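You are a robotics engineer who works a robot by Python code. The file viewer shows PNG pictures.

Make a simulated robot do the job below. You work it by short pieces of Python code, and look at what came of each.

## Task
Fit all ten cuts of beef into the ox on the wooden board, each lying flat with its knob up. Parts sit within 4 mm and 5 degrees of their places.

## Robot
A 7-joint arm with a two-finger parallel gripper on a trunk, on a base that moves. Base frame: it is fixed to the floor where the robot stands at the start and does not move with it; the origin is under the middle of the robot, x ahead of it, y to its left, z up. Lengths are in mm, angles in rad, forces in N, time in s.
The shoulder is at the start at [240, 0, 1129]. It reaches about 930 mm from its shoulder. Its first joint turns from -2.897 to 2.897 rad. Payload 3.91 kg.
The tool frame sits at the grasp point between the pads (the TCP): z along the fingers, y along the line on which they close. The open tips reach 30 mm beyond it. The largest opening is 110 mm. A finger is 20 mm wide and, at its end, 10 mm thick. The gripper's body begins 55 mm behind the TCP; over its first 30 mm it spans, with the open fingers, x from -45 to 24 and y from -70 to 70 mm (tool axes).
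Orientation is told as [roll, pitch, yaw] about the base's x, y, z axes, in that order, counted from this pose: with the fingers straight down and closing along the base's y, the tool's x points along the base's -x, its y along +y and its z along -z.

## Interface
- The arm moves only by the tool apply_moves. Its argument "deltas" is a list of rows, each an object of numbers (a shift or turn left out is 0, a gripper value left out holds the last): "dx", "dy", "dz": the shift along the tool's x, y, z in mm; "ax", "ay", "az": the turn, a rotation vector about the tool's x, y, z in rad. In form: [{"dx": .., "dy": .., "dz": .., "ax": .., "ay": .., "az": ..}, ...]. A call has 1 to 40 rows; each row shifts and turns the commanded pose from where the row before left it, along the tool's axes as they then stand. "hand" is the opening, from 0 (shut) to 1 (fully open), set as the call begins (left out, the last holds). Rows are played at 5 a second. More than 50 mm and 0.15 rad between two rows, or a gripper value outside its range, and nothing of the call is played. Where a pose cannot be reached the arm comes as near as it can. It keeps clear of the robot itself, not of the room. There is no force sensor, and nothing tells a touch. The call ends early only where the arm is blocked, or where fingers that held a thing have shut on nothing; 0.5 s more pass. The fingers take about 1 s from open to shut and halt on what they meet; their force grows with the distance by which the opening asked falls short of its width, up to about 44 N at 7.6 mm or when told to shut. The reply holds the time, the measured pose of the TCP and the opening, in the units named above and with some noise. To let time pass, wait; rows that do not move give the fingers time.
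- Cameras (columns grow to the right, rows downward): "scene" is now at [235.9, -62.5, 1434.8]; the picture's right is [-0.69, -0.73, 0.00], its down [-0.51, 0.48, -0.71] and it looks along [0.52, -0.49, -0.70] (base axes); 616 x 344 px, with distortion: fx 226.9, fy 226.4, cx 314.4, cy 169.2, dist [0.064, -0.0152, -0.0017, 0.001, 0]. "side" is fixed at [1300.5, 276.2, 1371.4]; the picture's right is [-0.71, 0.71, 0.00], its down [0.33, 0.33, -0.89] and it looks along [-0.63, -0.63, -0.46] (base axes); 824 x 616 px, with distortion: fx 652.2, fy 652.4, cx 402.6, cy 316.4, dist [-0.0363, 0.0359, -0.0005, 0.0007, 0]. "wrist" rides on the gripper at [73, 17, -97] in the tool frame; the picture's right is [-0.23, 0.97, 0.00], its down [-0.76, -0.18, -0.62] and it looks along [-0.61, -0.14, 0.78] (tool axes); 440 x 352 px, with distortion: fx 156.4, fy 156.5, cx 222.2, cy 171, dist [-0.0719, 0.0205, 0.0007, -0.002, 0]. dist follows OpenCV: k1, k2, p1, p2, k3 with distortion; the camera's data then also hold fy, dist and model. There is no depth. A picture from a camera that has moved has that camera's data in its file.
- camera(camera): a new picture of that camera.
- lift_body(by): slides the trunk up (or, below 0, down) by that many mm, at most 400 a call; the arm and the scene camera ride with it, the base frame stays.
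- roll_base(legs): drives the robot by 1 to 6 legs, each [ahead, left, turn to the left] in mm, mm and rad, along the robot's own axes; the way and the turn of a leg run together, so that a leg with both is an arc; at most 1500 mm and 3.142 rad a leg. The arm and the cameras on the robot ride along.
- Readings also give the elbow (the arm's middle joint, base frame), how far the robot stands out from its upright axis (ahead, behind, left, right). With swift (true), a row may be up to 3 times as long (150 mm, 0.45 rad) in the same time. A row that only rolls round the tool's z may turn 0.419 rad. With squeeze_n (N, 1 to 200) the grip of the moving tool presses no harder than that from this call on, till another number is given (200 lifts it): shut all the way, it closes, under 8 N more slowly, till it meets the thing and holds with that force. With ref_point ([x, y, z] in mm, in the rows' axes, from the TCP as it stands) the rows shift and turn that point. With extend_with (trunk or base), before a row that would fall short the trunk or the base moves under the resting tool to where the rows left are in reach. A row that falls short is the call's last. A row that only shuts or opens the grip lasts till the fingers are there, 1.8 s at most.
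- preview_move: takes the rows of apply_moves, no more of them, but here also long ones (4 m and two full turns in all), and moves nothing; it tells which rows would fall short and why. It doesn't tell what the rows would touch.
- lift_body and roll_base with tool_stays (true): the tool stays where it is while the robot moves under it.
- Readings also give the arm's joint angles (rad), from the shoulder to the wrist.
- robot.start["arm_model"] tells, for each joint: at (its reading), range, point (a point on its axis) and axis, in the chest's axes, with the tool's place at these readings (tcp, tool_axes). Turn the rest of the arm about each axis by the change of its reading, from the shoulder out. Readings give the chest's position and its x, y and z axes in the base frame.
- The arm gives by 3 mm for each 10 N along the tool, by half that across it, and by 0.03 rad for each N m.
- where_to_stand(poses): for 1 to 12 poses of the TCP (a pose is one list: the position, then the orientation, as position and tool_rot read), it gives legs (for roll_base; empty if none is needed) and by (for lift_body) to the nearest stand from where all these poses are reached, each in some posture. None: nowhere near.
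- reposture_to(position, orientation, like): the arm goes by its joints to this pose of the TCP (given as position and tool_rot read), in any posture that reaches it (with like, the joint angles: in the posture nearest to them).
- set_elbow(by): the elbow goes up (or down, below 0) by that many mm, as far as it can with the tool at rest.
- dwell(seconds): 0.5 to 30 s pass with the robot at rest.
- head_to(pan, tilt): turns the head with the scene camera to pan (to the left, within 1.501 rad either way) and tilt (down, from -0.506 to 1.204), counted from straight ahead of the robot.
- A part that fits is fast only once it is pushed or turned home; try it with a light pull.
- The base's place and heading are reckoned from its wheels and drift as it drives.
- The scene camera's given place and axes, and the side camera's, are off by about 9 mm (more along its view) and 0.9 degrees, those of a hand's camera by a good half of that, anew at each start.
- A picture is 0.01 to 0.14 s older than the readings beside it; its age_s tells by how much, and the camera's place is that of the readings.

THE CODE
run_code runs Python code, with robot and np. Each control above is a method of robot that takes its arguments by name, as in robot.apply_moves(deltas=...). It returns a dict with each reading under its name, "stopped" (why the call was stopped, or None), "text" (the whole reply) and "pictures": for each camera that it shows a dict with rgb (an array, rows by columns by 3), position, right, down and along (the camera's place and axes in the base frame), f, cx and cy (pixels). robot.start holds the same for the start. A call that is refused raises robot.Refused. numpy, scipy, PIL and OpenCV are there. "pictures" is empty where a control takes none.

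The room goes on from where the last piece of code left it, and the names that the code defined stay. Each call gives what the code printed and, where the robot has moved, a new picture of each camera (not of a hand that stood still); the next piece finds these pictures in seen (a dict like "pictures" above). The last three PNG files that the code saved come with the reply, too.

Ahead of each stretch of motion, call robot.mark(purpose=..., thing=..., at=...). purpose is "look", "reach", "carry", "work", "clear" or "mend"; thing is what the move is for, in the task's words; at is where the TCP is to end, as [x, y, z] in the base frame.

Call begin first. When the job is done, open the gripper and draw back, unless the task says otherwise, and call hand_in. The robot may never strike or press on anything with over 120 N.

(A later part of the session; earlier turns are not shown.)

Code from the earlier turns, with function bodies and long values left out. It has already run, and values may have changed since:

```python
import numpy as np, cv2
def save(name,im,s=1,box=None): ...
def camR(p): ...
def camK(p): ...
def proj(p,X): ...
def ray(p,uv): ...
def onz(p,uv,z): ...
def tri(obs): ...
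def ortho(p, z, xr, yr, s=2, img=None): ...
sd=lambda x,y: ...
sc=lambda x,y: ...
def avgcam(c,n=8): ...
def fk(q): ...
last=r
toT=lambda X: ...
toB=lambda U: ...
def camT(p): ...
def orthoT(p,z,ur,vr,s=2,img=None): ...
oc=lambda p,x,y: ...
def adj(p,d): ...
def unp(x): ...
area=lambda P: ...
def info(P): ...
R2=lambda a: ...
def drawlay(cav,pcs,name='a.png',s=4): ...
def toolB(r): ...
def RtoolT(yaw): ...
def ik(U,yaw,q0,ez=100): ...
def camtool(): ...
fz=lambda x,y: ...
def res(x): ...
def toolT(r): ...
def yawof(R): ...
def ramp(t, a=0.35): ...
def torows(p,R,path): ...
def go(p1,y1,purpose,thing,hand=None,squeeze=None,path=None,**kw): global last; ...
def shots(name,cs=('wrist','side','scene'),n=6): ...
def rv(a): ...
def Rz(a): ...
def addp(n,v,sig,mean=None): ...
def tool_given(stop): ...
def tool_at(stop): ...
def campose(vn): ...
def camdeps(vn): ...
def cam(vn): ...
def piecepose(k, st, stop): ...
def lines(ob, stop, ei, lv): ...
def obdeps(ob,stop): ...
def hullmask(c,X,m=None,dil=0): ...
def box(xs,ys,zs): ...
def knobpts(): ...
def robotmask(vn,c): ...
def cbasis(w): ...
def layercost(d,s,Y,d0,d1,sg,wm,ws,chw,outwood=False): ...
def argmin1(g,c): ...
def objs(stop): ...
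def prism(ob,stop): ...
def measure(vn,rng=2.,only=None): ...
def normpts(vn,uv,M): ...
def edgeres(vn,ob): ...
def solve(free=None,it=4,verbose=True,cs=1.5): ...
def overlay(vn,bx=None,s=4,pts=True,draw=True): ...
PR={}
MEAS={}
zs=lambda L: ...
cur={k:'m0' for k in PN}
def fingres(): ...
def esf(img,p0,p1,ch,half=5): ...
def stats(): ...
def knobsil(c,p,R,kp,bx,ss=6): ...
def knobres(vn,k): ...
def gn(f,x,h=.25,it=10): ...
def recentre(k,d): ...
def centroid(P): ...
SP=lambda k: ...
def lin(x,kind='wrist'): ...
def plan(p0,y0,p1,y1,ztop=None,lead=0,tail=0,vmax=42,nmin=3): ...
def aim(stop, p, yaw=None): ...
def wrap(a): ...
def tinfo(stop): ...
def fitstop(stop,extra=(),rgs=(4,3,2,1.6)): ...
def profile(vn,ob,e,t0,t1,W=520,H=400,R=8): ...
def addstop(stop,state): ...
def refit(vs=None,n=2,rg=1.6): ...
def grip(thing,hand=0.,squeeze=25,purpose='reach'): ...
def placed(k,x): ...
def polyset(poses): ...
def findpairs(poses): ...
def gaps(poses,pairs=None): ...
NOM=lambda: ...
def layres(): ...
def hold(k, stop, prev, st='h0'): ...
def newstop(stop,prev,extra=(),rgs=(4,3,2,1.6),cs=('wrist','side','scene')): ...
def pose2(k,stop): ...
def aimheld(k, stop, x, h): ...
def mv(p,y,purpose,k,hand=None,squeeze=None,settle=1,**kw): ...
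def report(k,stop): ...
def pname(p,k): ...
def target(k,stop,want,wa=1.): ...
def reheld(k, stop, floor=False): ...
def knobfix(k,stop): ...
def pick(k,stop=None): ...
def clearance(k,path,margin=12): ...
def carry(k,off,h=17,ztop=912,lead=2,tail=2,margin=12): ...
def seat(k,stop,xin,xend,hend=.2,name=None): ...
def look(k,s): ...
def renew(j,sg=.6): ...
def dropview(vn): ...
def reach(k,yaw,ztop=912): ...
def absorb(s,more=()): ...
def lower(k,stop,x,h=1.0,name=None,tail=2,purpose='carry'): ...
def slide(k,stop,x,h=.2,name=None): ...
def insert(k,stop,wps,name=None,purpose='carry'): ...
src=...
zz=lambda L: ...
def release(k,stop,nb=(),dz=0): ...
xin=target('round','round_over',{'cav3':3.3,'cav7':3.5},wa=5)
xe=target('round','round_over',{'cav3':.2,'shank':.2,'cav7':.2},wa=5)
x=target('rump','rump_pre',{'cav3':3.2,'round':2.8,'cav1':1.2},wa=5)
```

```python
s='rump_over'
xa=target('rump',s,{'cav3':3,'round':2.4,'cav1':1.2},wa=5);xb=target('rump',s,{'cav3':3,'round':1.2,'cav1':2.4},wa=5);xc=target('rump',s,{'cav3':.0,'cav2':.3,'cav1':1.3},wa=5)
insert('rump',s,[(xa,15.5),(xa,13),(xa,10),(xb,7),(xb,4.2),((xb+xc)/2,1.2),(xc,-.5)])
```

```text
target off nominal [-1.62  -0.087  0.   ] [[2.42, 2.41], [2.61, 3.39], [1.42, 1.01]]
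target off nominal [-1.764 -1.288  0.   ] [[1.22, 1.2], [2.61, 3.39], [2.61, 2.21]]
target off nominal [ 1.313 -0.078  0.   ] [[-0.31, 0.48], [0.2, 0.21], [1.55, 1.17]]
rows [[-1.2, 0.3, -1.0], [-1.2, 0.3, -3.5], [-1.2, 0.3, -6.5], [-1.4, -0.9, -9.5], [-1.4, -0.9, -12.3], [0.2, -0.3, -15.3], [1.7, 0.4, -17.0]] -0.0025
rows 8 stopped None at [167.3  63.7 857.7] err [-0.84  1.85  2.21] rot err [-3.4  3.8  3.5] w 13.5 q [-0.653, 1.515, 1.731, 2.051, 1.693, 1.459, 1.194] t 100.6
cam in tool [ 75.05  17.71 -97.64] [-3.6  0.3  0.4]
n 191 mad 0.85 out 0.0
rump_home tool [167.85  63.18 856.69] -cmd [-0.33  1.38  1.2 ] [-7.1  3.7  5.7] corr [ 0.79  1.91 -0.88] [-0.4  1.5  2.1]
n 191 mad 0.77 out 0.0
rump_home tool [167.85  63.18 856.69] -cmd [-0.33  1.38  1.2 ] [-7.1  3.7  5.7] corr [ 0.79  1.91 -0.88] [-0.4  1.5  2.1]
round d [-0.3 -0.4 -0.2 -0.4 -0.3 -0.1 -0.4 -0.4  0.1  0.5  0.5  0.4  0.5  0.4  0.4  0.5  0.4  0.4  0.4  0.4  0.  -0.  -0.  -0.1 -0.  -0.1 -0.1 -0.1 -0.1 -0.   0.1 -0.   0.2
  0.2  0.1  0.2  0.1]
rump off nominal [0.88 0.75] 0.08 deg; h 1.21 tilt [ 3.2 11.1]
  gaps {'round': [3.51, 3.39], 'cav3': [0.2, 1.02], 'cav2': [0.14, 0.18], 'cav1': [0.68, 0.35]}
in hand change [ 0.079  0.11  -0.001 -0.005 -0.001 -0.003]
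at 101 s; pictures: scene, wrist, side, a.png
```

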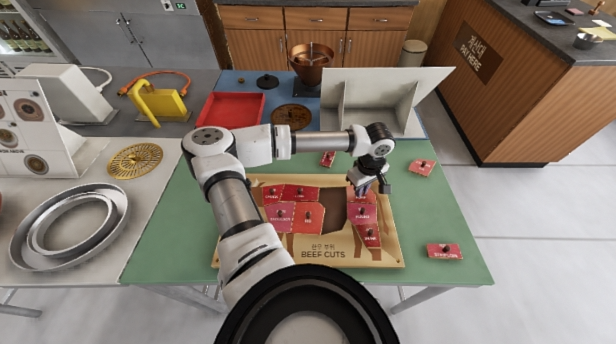

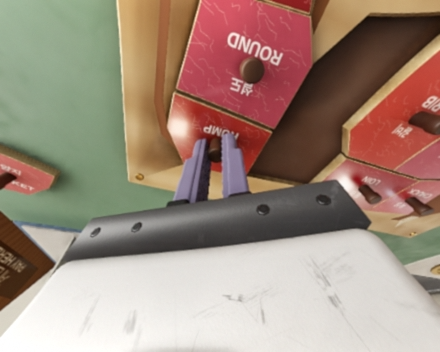

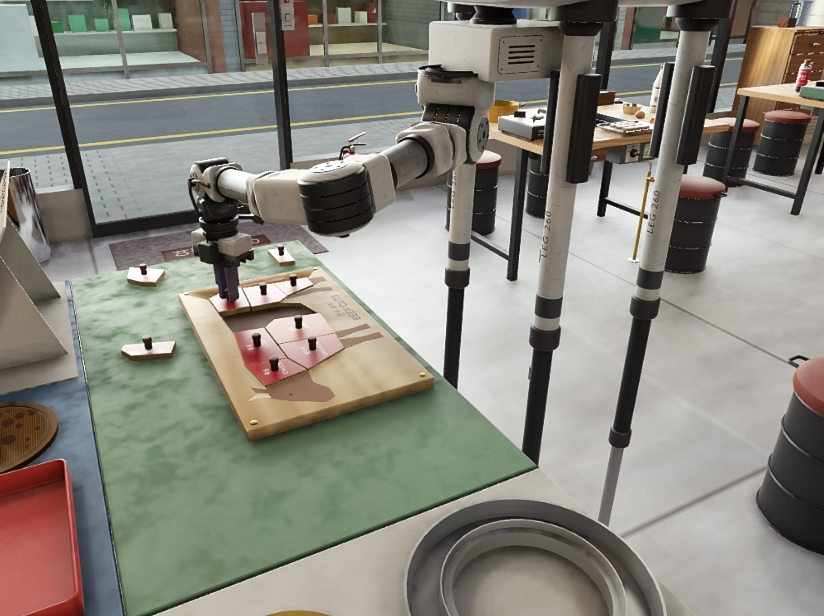

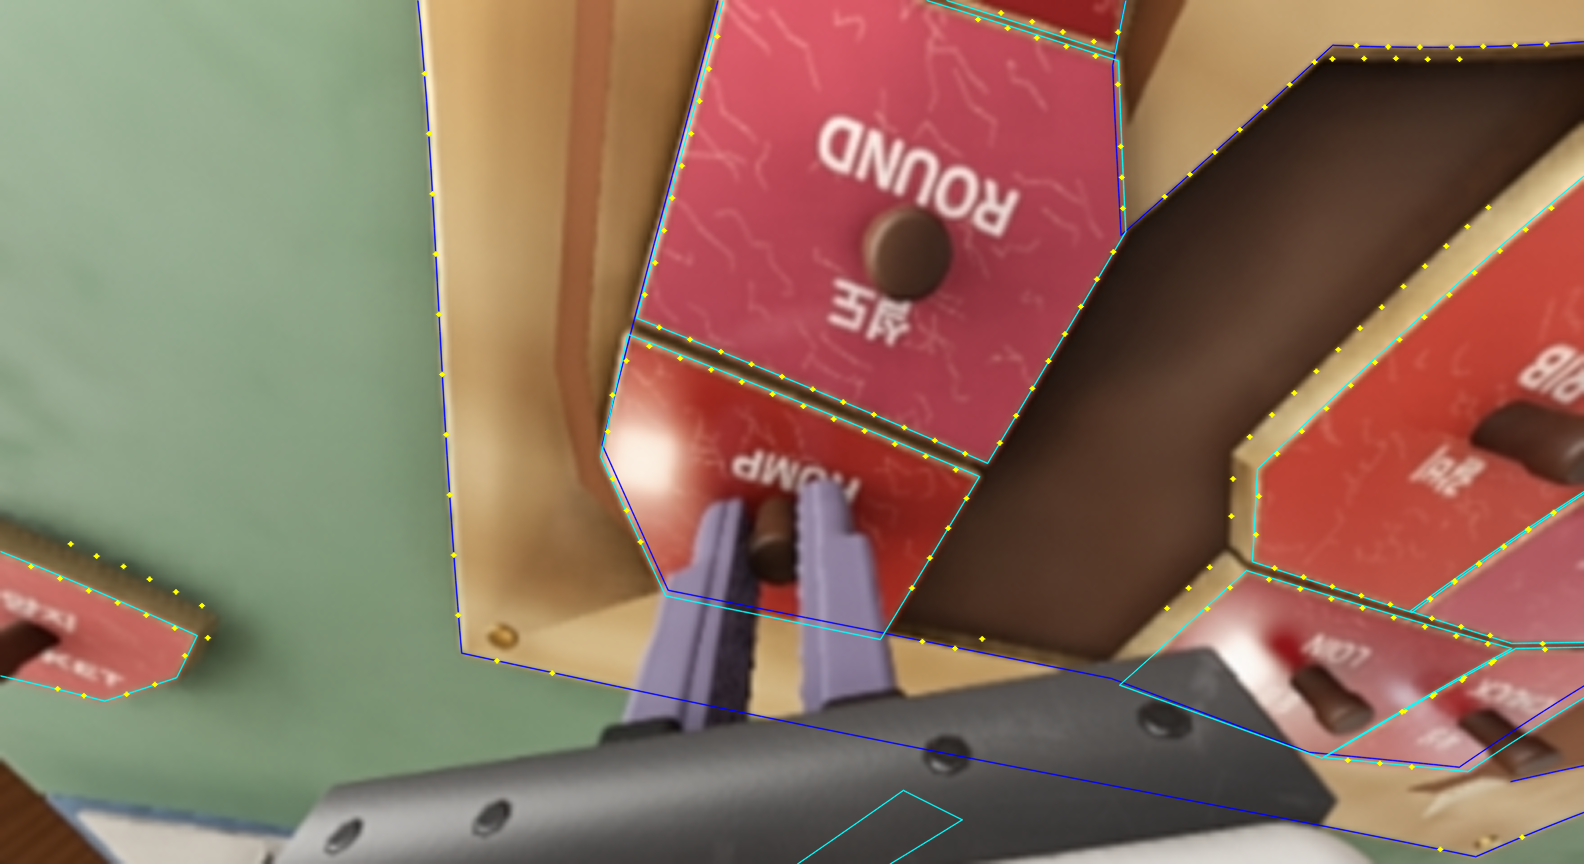

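```python
ERRB=np.array([-1.5,1,0.5])
release('rump','rump_home',[],dz=1.);reach('brisket',145)
```

```text
rows 2 stopped None at [168.2  63.1 855.5] err [0.07 1.29 1.01] rot err [3.3 4.3 4.5] w 32.5 q [-0.649, 1.515, 1.737, 2.054, 1.703, 1.456, 1.185] t 101.6
rows 25 stopped None at [404.5 187.6 875.3] err [ 0.43 -0.13 -0.89] rot err [ 1.9 -2.5 -4.7] w 32.5 q [0.103, 1.501, 1.611, 1.079, 1.614, 1.497, -0.572] t 106.9
cam in tool [ 71.39  18.11 -98.87] [-3.5 -1.   2. ]
n 17 mad 1.39 out 0.0
brisket_pre tool [403.56 187.4  875.68] -cmd [-0.51 -0.33 -0.51] [ 1.9 -0.7  3.1] corr [-1.53  2.43 -0.72] [-2.7  4.1  5.7]
at 107 s; pictures: scene, wrist, side, a.png, b.png
```

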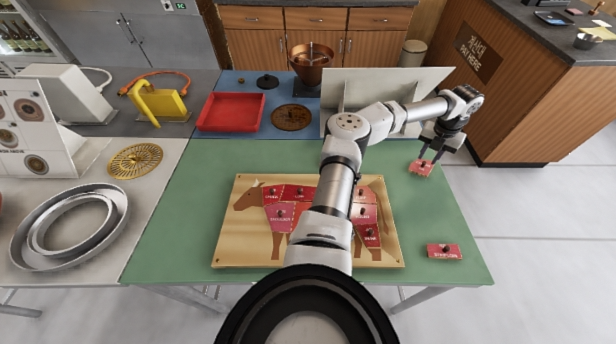

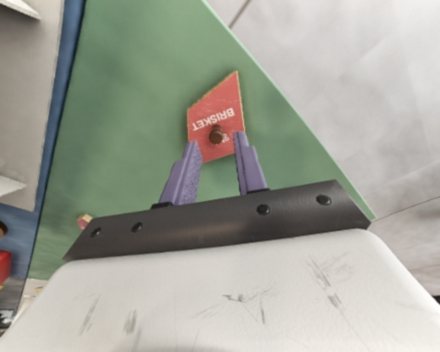

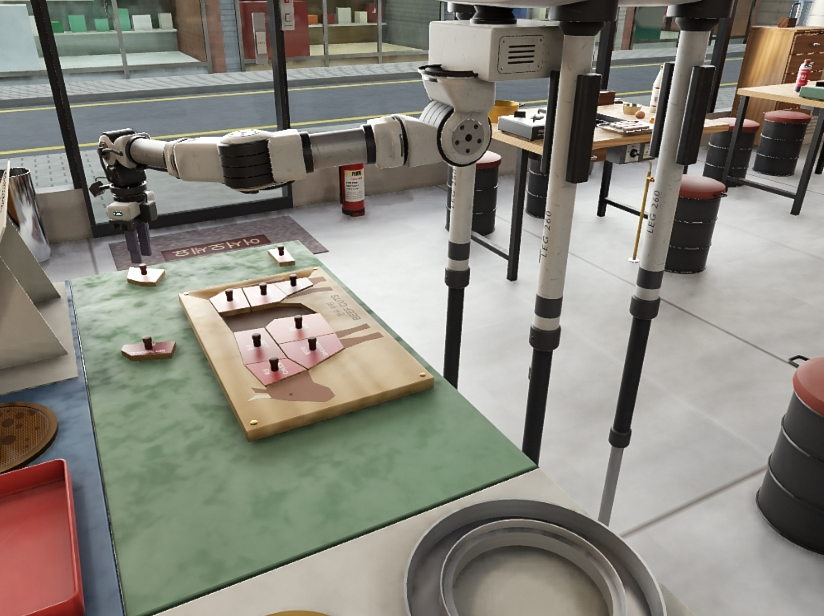

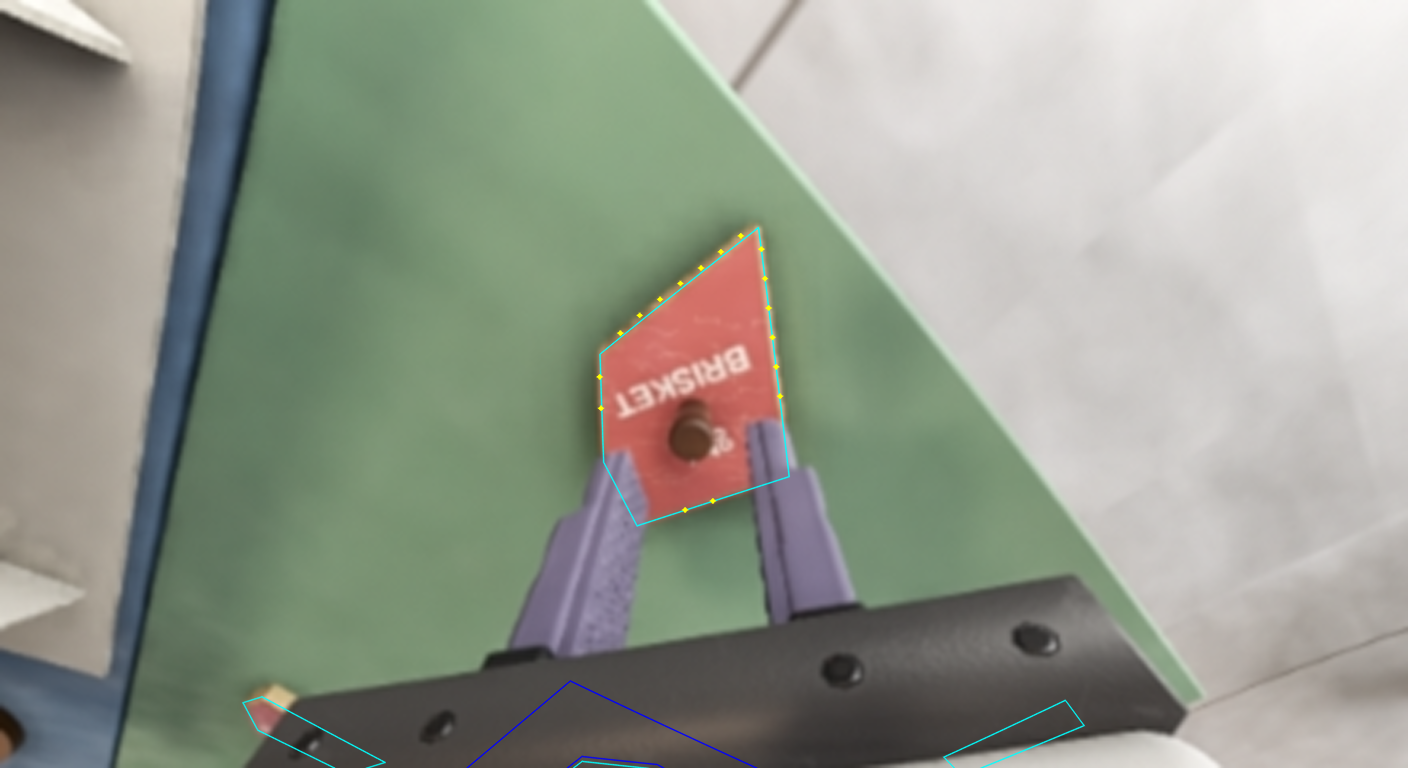

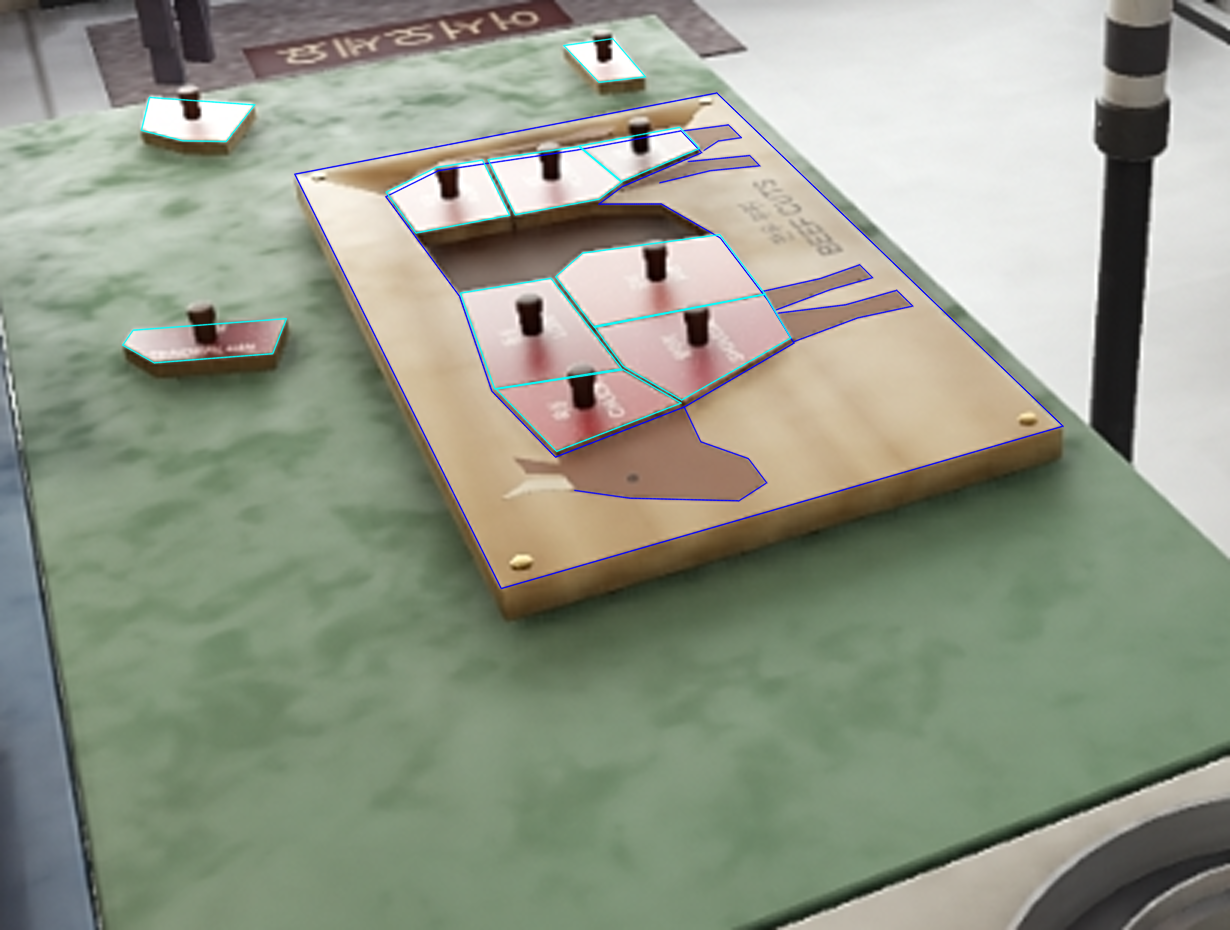

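```python
absorb('brisket_pre');pick('brisket');assert 11<last['width']<15
refit(['brisket_grip:wrist'],n=1)
ERRB=np.array([-.5,0,0.])
x=target('brisket','brisket_pre',{'rib':2,'round':2,'cav9':3.5},wa=5)
carry('brisket',(x-PR['n:brisket'])[:2],h=16)
```

```text
n 3931 mad 0.6 out 0.028
brisket_pre tool [403.8  187.16 875.79] -cmd [-0.28 -0.57 -0.4 ] [ 2.  -1.2  0.5] corr [-1.3   2.19 -0.61] [-2.6  3.6  3.1]
[798.02  10.68 817.64 809.94 809.89] [1.44 1.31] [ 5.6148  0.8717  2.4697  0.0073 -0.0009 -0.0046] lay 0.64
this view 17 0.62 0.0
chuck off nominal [-1.25  0.17] -0.12 deg; h -0.0 tilt [0. 0.]
  gaps {'loin': [1.25, 0.37], 'blade': [2.21, 2.45], 'cav13': [0.08, 0.11], 'cav14': [0.97, 1.03]}
loin off nominal [-1.85  0.52] 0.44 deg; h -0.0 tilt [0. 0.]
  gaps {'chuck': [1.25, 0.37], 'blade': [1.71, 2.69], 'rib': [2.58, 3.18], 'cav0': [0.48, 1.34]}
blade off nominal [ 0.79 -0.23] -0.65 deg; h -0.0 tilt [0. 0.]
  gaps {'chuck': [2.21, 2.45], 'loin': [1.71, 2.69], 'rib': [-0.18, -1.2], 'cav12': [2.51, 1.55], 'cav11': [1.3, 0.88]}
rib off nominal [-1.45 -0.81] -0.16 deg; h -0.0 tilt [0. 0.]
  gaps {'loin': [2.58, 3.18], 'blade': [-0.18, -1.2], 'cav10': [0.55, 0.36]}
shank off nominal [ 0.39 -0.5 ] 0.05 deg; h -0.0 tilt [0. 0.]
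  gaps {'round': [0.69, 0.68], 'cav6': [1.27, 1.18], 'cav5': [0.97, 0.88], 'cav4': [0.48, 0.84]}
round off nominal [ 0.02 -1.31] -0.1 deg; h -0.0 tilt [0. 0.]
  gaps {'shank': [0.69, 0.68], 'rump': [3.64, 3.49], 'cav3': [1.42, 0.89], 'cav7': [0.36, 0.29]}
rump off nominal [0.93 0.85] 0.07 deg; h -0.0 tilt [0. 0.]
  gaps {'round': [3.64, 3.49], 'cav3': [0.09, 1.01], 'cav2': [0.04, 0.08], 'cav1': [0.6, 0.26]}
knob [0.11 0.11] 9.0 centroid [-0.19 -0.03]
step [ -1.33   1.52 -32.09]
rows 4 stopped None at [402.3 187.2 845.5] err [-0.43 -2.02  1.4 ] rot err [ 1.9 -2.5 -4.7] w 32.5 q [0.106, 1.461, 1.637, 1.059, 1.635, 1.457, -0.56] t 108.1
rows 1 stopped None at [402.3 187.1 845.5] err [-0.4  -2.11  1.4 ] rot err [ 1.9 -2.5 -4.7] w 13.4 q [0.106, 1.461, 1.637, 1.061, 1.635, 1.456, -0.56] t 109.7
cam in tool [ 73.58  16.39 -96.66] [-1.7 -1.3  1.5]
n 21 mad 0.38 out 0.048
brisket_grip tool [402.52 187.14 845.07] -cmd [-0.22 -2.11  0.97] [ 1.4 -2.2 -2.5] corr [-0.17 -0.    0.53] [-1.5  1.7  0.2]
p:brisket:h0 [  0.381  -1.469   0.152 -36.37    0.002  -0.001]
n 3952 mad 0.6 out 0.028
target off nominal [-0.299  2.013 -0.001] [[2.19, 1.91], [2.06, 2.03], [3.7, 3.31]]
clear (np.float64(20.4), 'round') yaw -8.1
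every row is in reach
rows 32 stopped None at [ 79.9 -22.  871.7] err [-0.36 -1.41 -1.25] rot err [-0.1 -1.   2.6] w 13.4 q [-0.986, 1.538, 1.751, 2.403, 1.728, 1.473, 1.854] t 116.3
cam in tool [ 72.82  15.96 -98.22] [-0.6 -1.1 -0.9]
n 207 mad 1.18 out 0.087
brisket_over tool [ 80.7  -21.21 871.97] -cmd [ 0.47 -0.58 -0.98] [-1.9  0.4  2.7] corr [ 0.55  0.21 -0.4 ] [-1.8 -0.2  0.2]
n 4168 mad 0.6 out 0.03
brisket_over tool [ 80.71 -21.12 871.99] -cmd [ 0.47 -0.48 -0.96] [-2.2  0.3  2.6] corr [ 0.55  0.3  -0.38] [-2.  -0.2  0.1]
[798.05  10.67 817.67 810.06 809.92] [1.43 1.29]
rib off nominal [-1.43 -0.73] -0.01 deg; h 0.0 tilt [0. 0.]
  gaps {'loin': [2.37, 2.91], 'blade': [1.12, 0.34], 'cav10': [0.55, 0.49]}
round off nominal [ 0.   -1.38] -0.09 deg; h 0.0 tilt [0. 0.]
  gaps {'shank': [0.56, 0.62], 'rump': [1.9, 3.27], 'cav3': [1.39, 0.88], 'cav7': [0.29, 0.21]}
brisket off nominal [0.75 1.67] 0.35 deg; h 15.11 tilt [-2.1 -0.2]
  gaps {'rib': [3.54, 2.87], 'round': [1.25, 0.99], 'cav8': [0.95, 1.33], 'cav9': [2.66, 2.81]}
in hand d [-0.   0.   0.2  0.1 -0.  -0.4 -0.8 -0.1 -0.6 -0.6 -0.6  0.3  0.3 -0.   0.   0.  -0.2 -0.2 -0.4 -0.4 -0.5]
at 116 s; pictures: scene, wrist, side, a.png
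```

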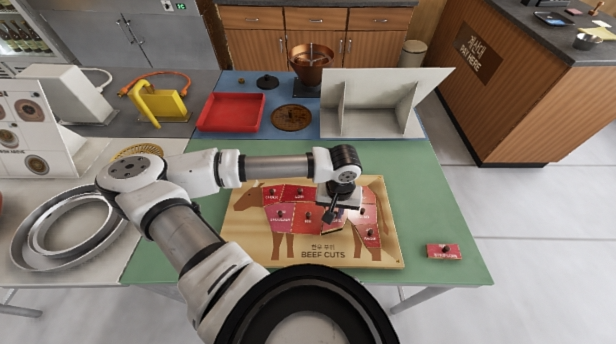

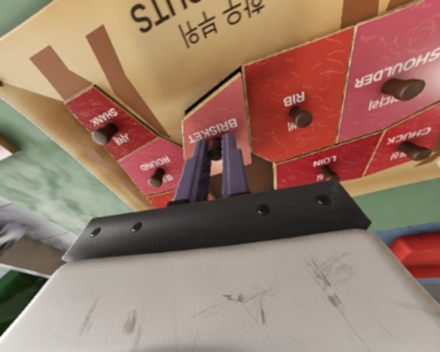

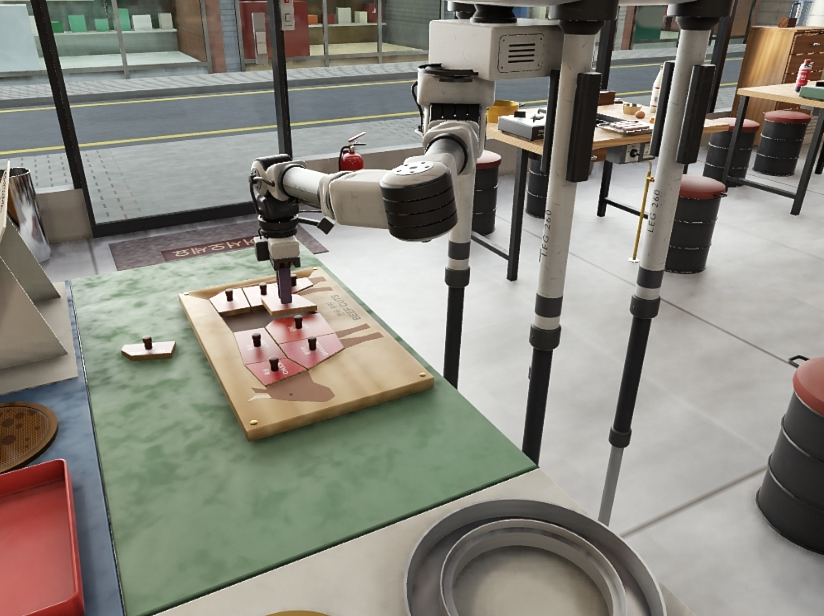

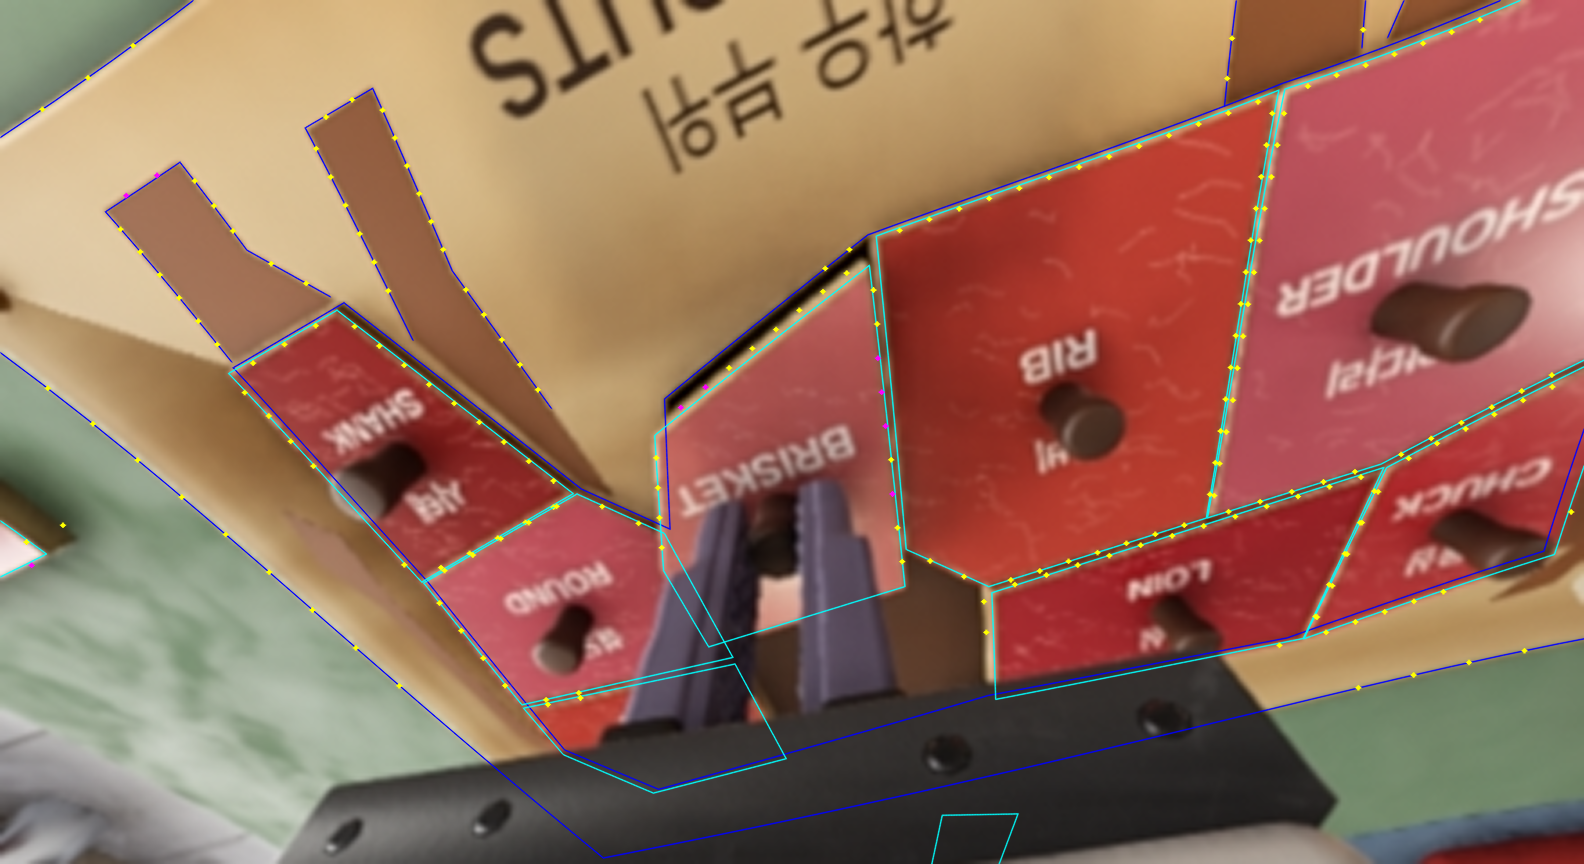

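```python
s='brisket_over';MEAS.pop((s+':wrist',('brisket',cur['brisket'])));solve(it=2);report('brisket',s)
xa=target('brisket',s,{'rib':2.1,'round':2.1,'cav9':4},wa=5);xc=target('brisket',s,{'rib':1.8,'cav9':-.5},wa=15)
insert('brisket',s,[(xa,14.5),(xa,12),(xa,8),(xa,3.5),(xa*.8+xc*.2,.6),(xa*.3+xc*.7,-.4),(xc,-.9)])
```

```text
n 4147 mad 0.6 out 0.029
brisket off nominal [0.7  1.56] 0.37 deg; h 14.95 tilt [-1.1 -0.1]
  gaps {'rib': [3.53, 2.79], 'round': [1.33, 1.05], 'cav8': [0.93, 1.35], 'cav9': [2.6, 2.68]}
target off nominal [-0.194  2.611  0.001] [[2.15, 1.88], [2.06, 1.97], [4.13, 3.85]]
target off nominal [-1.304 -2.329  0.   ] [[1.91, 1.69], [-0.34, -0.66]]
rows [[-0.9, 1.0, -0.5], [-0.9, 1.0, -3.0], [-0.9, 1.0, -7.0], [-0.9, 1.0, -11.5], [-1.1, 0.1, -14.4], [-1.7, -2.4, -15.4], [-2.0, -3.9, -15.9]] -0.0064
rows 8 stopped None at [ 78.4 -25.2 858.7] err [ 0.11 -0.71  1.6 ] rot err [-0.1 -1.  -1. ] w 13.4 q [-0.995, 1.525, 1.794, 2.407, 1.77, 1.452, 1.861] t 118.0
cam in tool [ 74.79  16.68 -97.12] [-1.  -1.7 -0.4]
n 219 mad 0.78 out 0.014
brisket_home tool [ 78.44 -24.61 858.09] -cmd [ 0.19 -0.08  0.99] [-0.5 -0.4 -0.4] corr [ 0.89  1.86 -0.15] [ 0.1 -1.3 -0.2]
n 220 mad 0.66 out 0.014
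brisket_home tool [ 78.44 -24.61 858.09] -cmd [ 0.19 -0.08  0.99] [-0.5 -0.4 -0.4] corr [ 0.89  1.86 -0.14] [ 0.1 -1.3 -0.2]
rib d [-0.   0.1  0.2  0.1  0.  -0.   0.   0.  -0.1 -0.1 -0.2 -0.2 -0.2 -0.2  0.  -0.   0.  -0.1  0.  -0.  -0.   0.   0.1 -0.   0.1  0.1 -0.  -0.2  0.7  0.8  0.7  0.7  0.6
  0.6  0.7  0.6  0.4  0.3  0.4  0.3  0.1  0.1  0.1  0.   0.1  0.   0. ]
round d [0.  0.  0.1 0.3 0.3 0.3 0.4 0.4 0.4 0.5 1.3]
brisket off nominal [-1.78 -1.36] 0.09 deg; h 1.12 tilt [  7.8 -18.4]
  gaps {'rib': [1.35, 0.99], 'round': [3.49, 3.37], 'cav8': [1.89, 2.12], 'cav9': [0.64, 0.42]}
in hand change [-0.301  0.466  0.005  0.07   0.015  0.012]
at 118 s; pictures: scene, wrist, side, a.png
```

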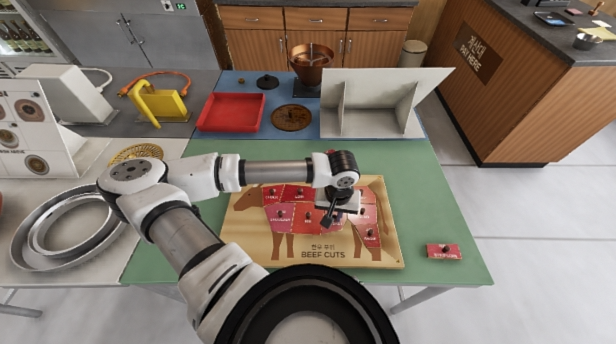

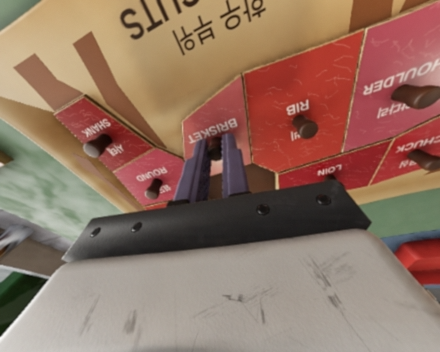

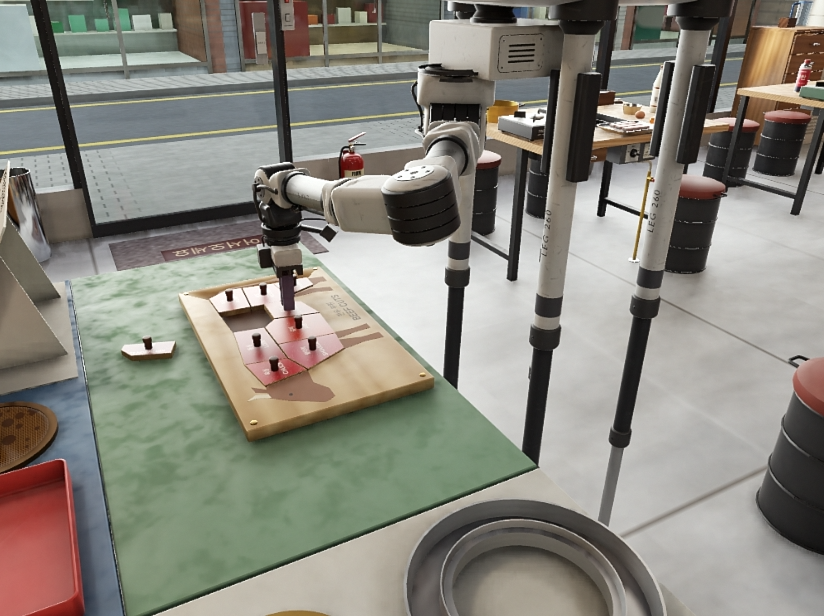

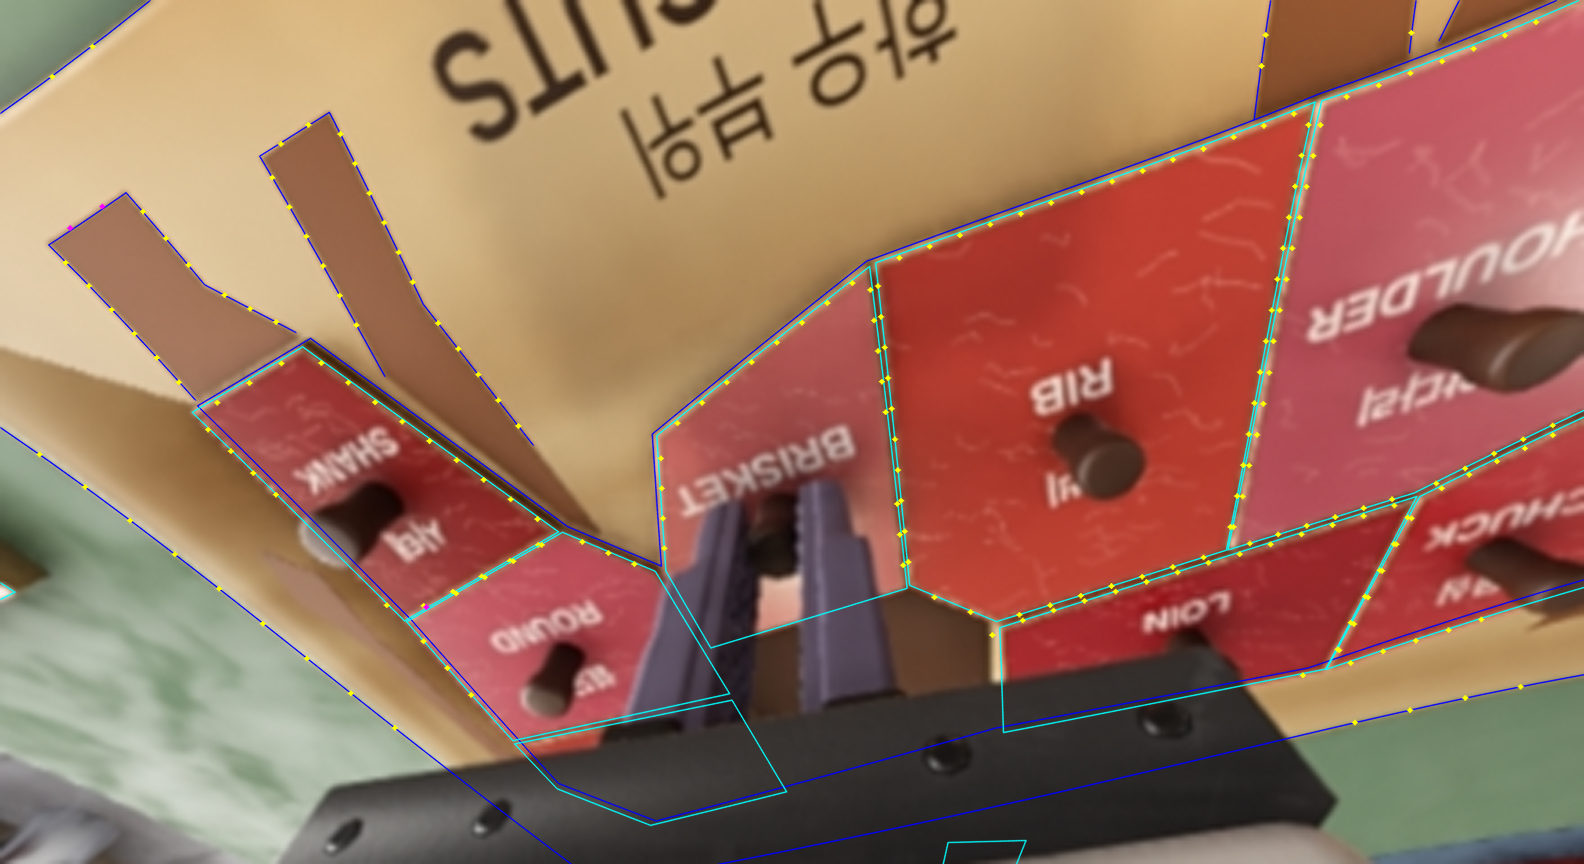

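```python
ERRB=np.array([-1.,1.5,0.5])
release('brisket','brisket_home',[],dz=1.);reach('strip',8)
```

```text
rows 2 stopped None at [ 78.7 -24.4 857.6] err [0.47 0.14 1.5 ] rot err [-0.1 -1.  -1. ] w 33.4 q [-0.993, 1.525, 1.798, 2.405, 1.772, 1.452, 1.861] t 119.0
rows 15 stopped None at [ 373.8 -110.7  878.6] err [ 1.21 -1.66  2.38] rot err [ 3.3 -1.6  3.4] w 33.4 q [-0.021, 1.529, 1.669, 2.073, 1.658, 1.506, 0.942] t 122.3
cam in tool [ 73.55  16.32 -97.35] [-0.7 -0.4 -2.1]
n 106 mad 1.5 out 0.142
strip_pre tool [ 372.73 -109.57  877.45] -cmd [ 0.09 -0.51  1.23] [0.8 2.8 1.6] corr [-1.05  1.27 -0.95] [-1.9  2.8 -0.4]
at 122 s; pictures: scene, wrist, side, a.png, b.png
```

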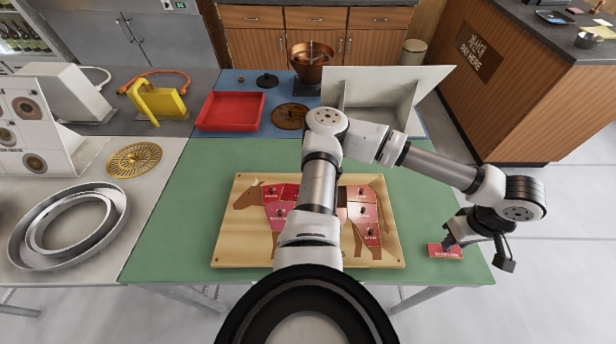

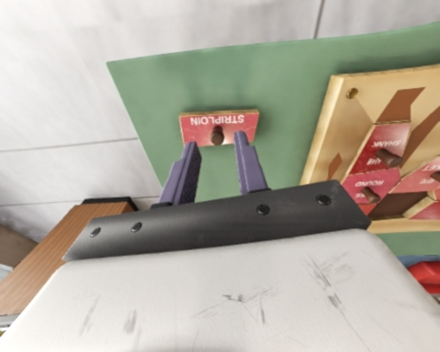

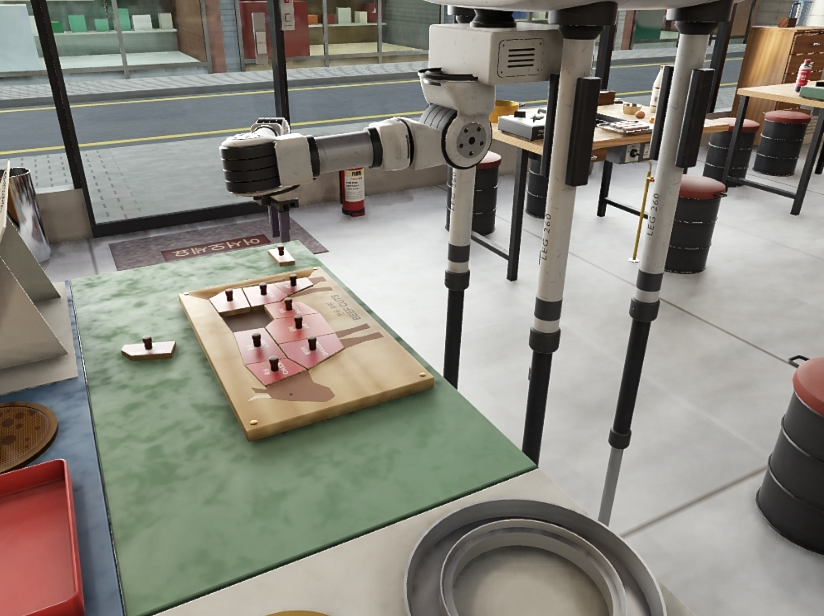

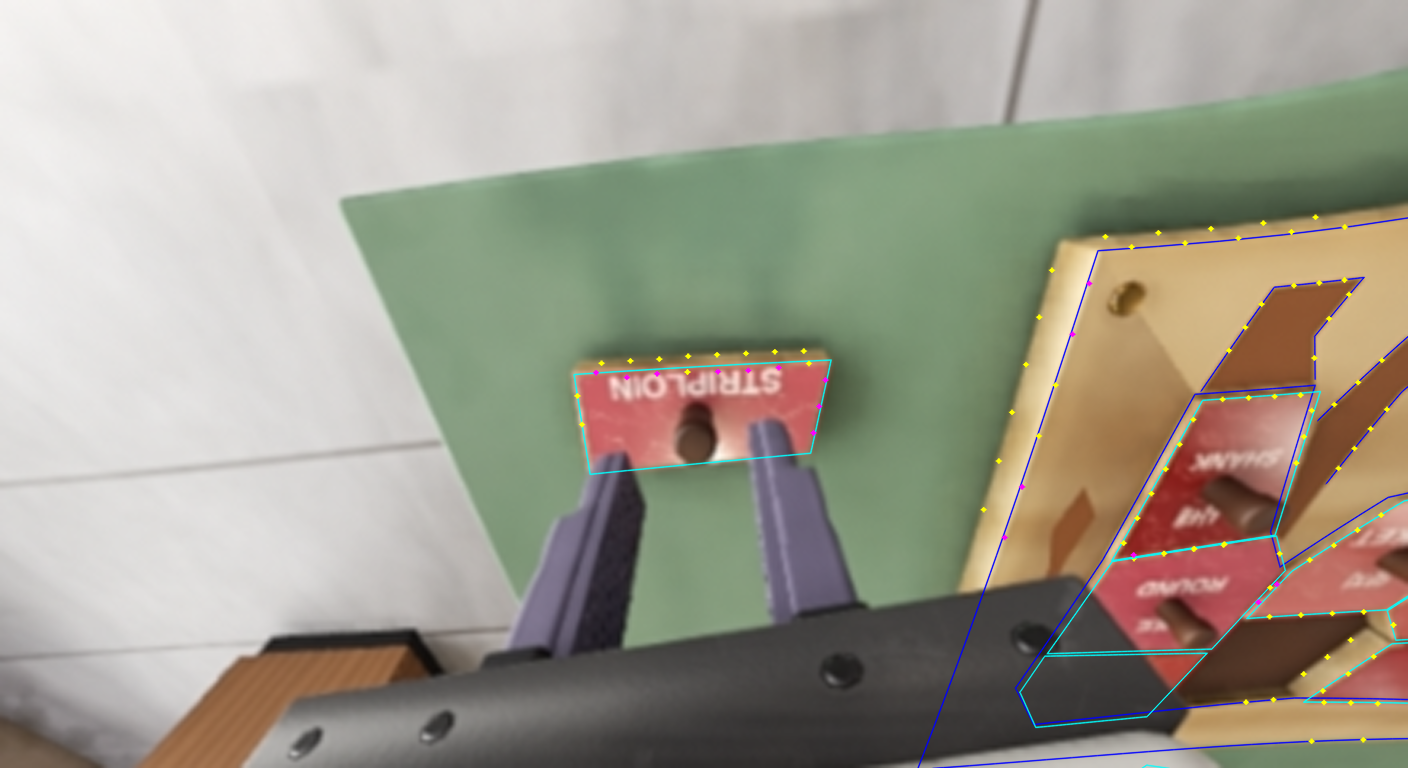

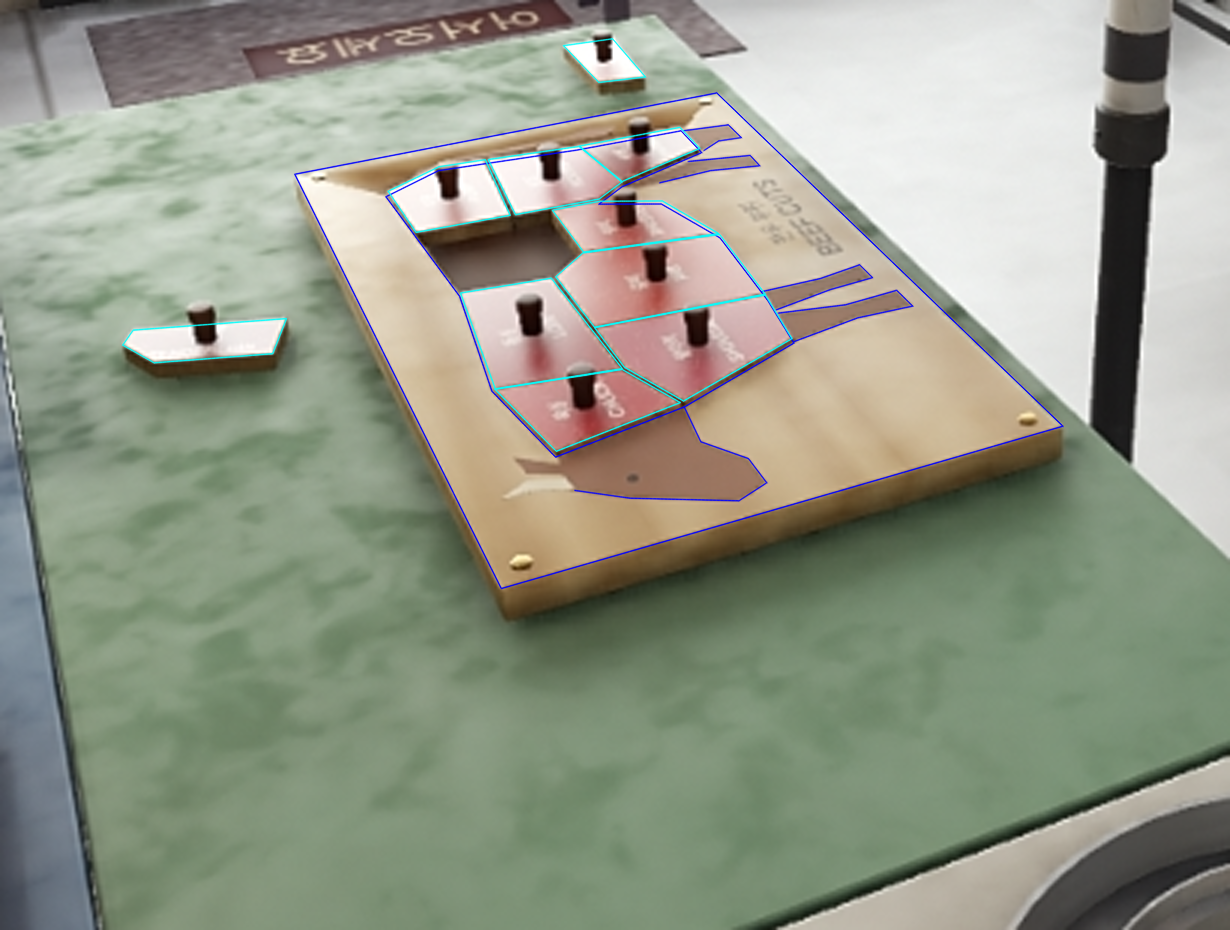

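```python
src=src.replace("if o is not None and o[1]<.45: out.append","if o is not None and o[1]<.45 and not(lv==0 and (k,e) in NOPRINT): out.append");NOPRINT={('strip',1)};exec(src)
absorb('strip_pre');pick('strip');assert 11<last['width']<15
refit(['strip_grip:wrist'],n=1);save('b.png',overlay('strip_grip:wrist',(130,80,310,200),6))
ERRB=np.array([0,-.7,0.])
x=target('strip','strip_pre',{'loin':2.8,'rump':2.8,'cav1':4},wa=5)
carry('strip',(x-PR['n:strip'])[:2],h=16.5)
```

```text
n 4245 mad 0.62 out 0.027
strip_pre tool [ 372.95 -109.59  877.97] -cmd [ 0.31 -0.53  1.75] [0.5 1.8 2.3] corr [-0.83  1.25 -0.43] [-2.2  1.7  0.3]
[798.04  10.66 817.71 810.04 809.95] [1.43 1.29] [ 5.6425  0.9386  2.3679  0.0073 -0.0009 -0.0046] lay 0.66
this view 98 0.93 0.0
chuck off nominal [-1.02  0.69] 0.14 deg; h 0.0 tilt [0. 0.]
  gaps {'loin': [0.87, 0.31], 'blade': [2.25, 2.36], 'cav13': [0.2, 0.59], 'cav14': [0.27, 0.68]}
loin off nominal [-1.96  0.39] 0.48 deg; h 0.0 tilt [0. 0.]
  gaps {'chuck': [0.87, 0.31], 'blade': [1.52, 2.27], 'rib': [2.33, 2.89], 'cav0': [0.53, 1.5]}
blade off nominal [-0.65 -0.2 ] -0.34 deg; h 0.0 tilt [0. 0.]
  gaps {'chuck': [2.25, 2.36], 'loin': [1.52, 2.27], 'rib': [1.15, 0.42], 'cav12': [0.95, 0.5], 'cav11': [1.06, 0.93]}
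rib off nominal [-1.42 -0.68] -0.05 deg; h 0.0 tilt [0. 0.]
  gaps {'loin': [2.33, 2.89], 'blade': [1.15, 0.42], 'brisket': [1.38, 2.78], 'cav10': [0.62, 0.51]}
shank off nominal [ 0.29 -0.48] 0.21 deg; h 0.0 tilt [0. 0.]
  gaps {'round': [0.48, 0.65], 'cav6': [1.06, 1.16], 'cav5': [0.95, 0.95], 'cav4': [0.47, 1.01]}
round off nominal [ 0.   -1.41] -0.12 deg; h 0.0 tilt [0. 0.]
  gaps {'shank': [0.48, 0.65], 'rump': [1.96, 3.35], 'brisket': [1.38, 1.98], 'cav3': [1.4, 0.84], 'cav7': [0.28, 0.19]}
rump off nominal [ 1.08 -0.13] -0.95 deg; h 0.0 tilt [0. 0.]
  gaps {'round': [1.96, 3.35], 'cav3': [0.35, 0.7], 'cav2': [0.88, 0.13], 'cav1': [2.05, 0.53]}
brisket off nominal [-0.54 -0.89] -1.18 deg; h 0.0 tilt [0. 0.]
  gaps {'rib': [1.38, 2.78], 'round': [1.38, 1.98], 'cav8': [1.39, 0.75], 'cav9': [1.84, 0.31]}
knob [ 0.68 -0.46] 20.8 centroid [0.91 0.05]
step [  0.25   1.88 -34.27]
rows 4 stopped None at [ 372.6 -107.6  844.7] err [-0.34 -0.38  2.75] rot err [ 3.3 -1.6  3.4] w 33.4 q [-0.024, 1.491, 1.74, 2.053, 1.724, 1.459, 0.955] t 123.4
rows 1 stopped None at [ 372.5 -107.7  844.8] err [-0.41 -0.51  2.85] rot err [ 3.3 -1.6  3.4] w 13.4 q [-0.024, 1.491, 1.74, 2.054, 1.724, 1.459, 0.955] t 125.4
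cam in tool [ 73.92  16.67 -96.86] [-1.5  1.3 -1.6]
n 75 mad 0.88 out 0.04
strip_grip tool [ 372.36 -105.78  843.54] -cmd [-0.54  1.4   1.59] [-1.4  1.5  4.5] corr [ 0.04  2.53 -0.5 ] [-3.2  2.9  3.2]
p:strip:h0 [ -0.131  -1.84   -0.149 -34.814   0.001  -0.001]
n 4319 mad 0.61 out 0.028
target off nominal [-0.682 -2.563 -0.002] [[3.18, 3.29], [3.35, 3.11], [4.06, 3.88]]
clear (np.float64(21.7), 'round') yaw 10.5
every row is in reach
rows 17 stopped None at [ 80.3  72.3 872.8] err [-0.37 -0.46  0.72] rot err [ 4.2  4.8 -0.6] w 13.4 q [-0.887, 1.546, 1.7, 2.114, 1.663, 1.477, 1.724] t 129.0
cam in tool [ 74.25  16.43 -97.11] [-4.3 -1.3  1.1]
n 206 mad 1.26 out 0.078
strip_over tool [ 80.69  72.2  872.96] -cmd [-0.02 -0.52  0.88] [3.6 5.2 0.5] corr [0.52 1.11 0.88] [ 3.6 -0.1 -0.5]
n 4548 mad 0.62 out 0.03
strip_over tool [ 80.65  72.2  873.04] -cmd [-0.06 -0.53  0.96] [3.1 5.3 1. ] corr [0.47 1.1  0.96] [ 3.2  0.  -0.1]
[797.99  10.66 817.67 810.07 809.9 ] [1.42 1.29]
loin off nominal [-1.91  0.65] 0.18 deg; h -0.0 tilt [0. 0.]
  gaps {'chuck': [0.56, 0.33], 'blade': [2.39, 2.56], 'rib': [2.77, 3.03], 'cav0': [0.64, 0.94]}
rump off nominal [0.76 0.61] 0.07 deg; h -0.0 tilt [0. 0.]
  gaps {'round': [3.55, 3.34], 'cav3': [0.24, 1.14], 'cav2': [0.29, 0.33], 'cav1': [0.82, 0.47]}
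strip off nominal [-0.92 -2.36] -0.23 deg; h 17.64 tilt [ 4.2 -4.2]
  gaps {'loin': [2.83, 2.9], 'rump': [2.65, 3.21], 'cav1': [3.94, 3.56]}
in hand d [ 0.2  0.   0.1 -0.   0.1 -0.1 -0.   0.   0.   0.   0.   0.   0.1  0.3  0.5  0.3  0.1  0.1]
at 129 s; pictures: scene, wrist, side, b.png, a.png
```

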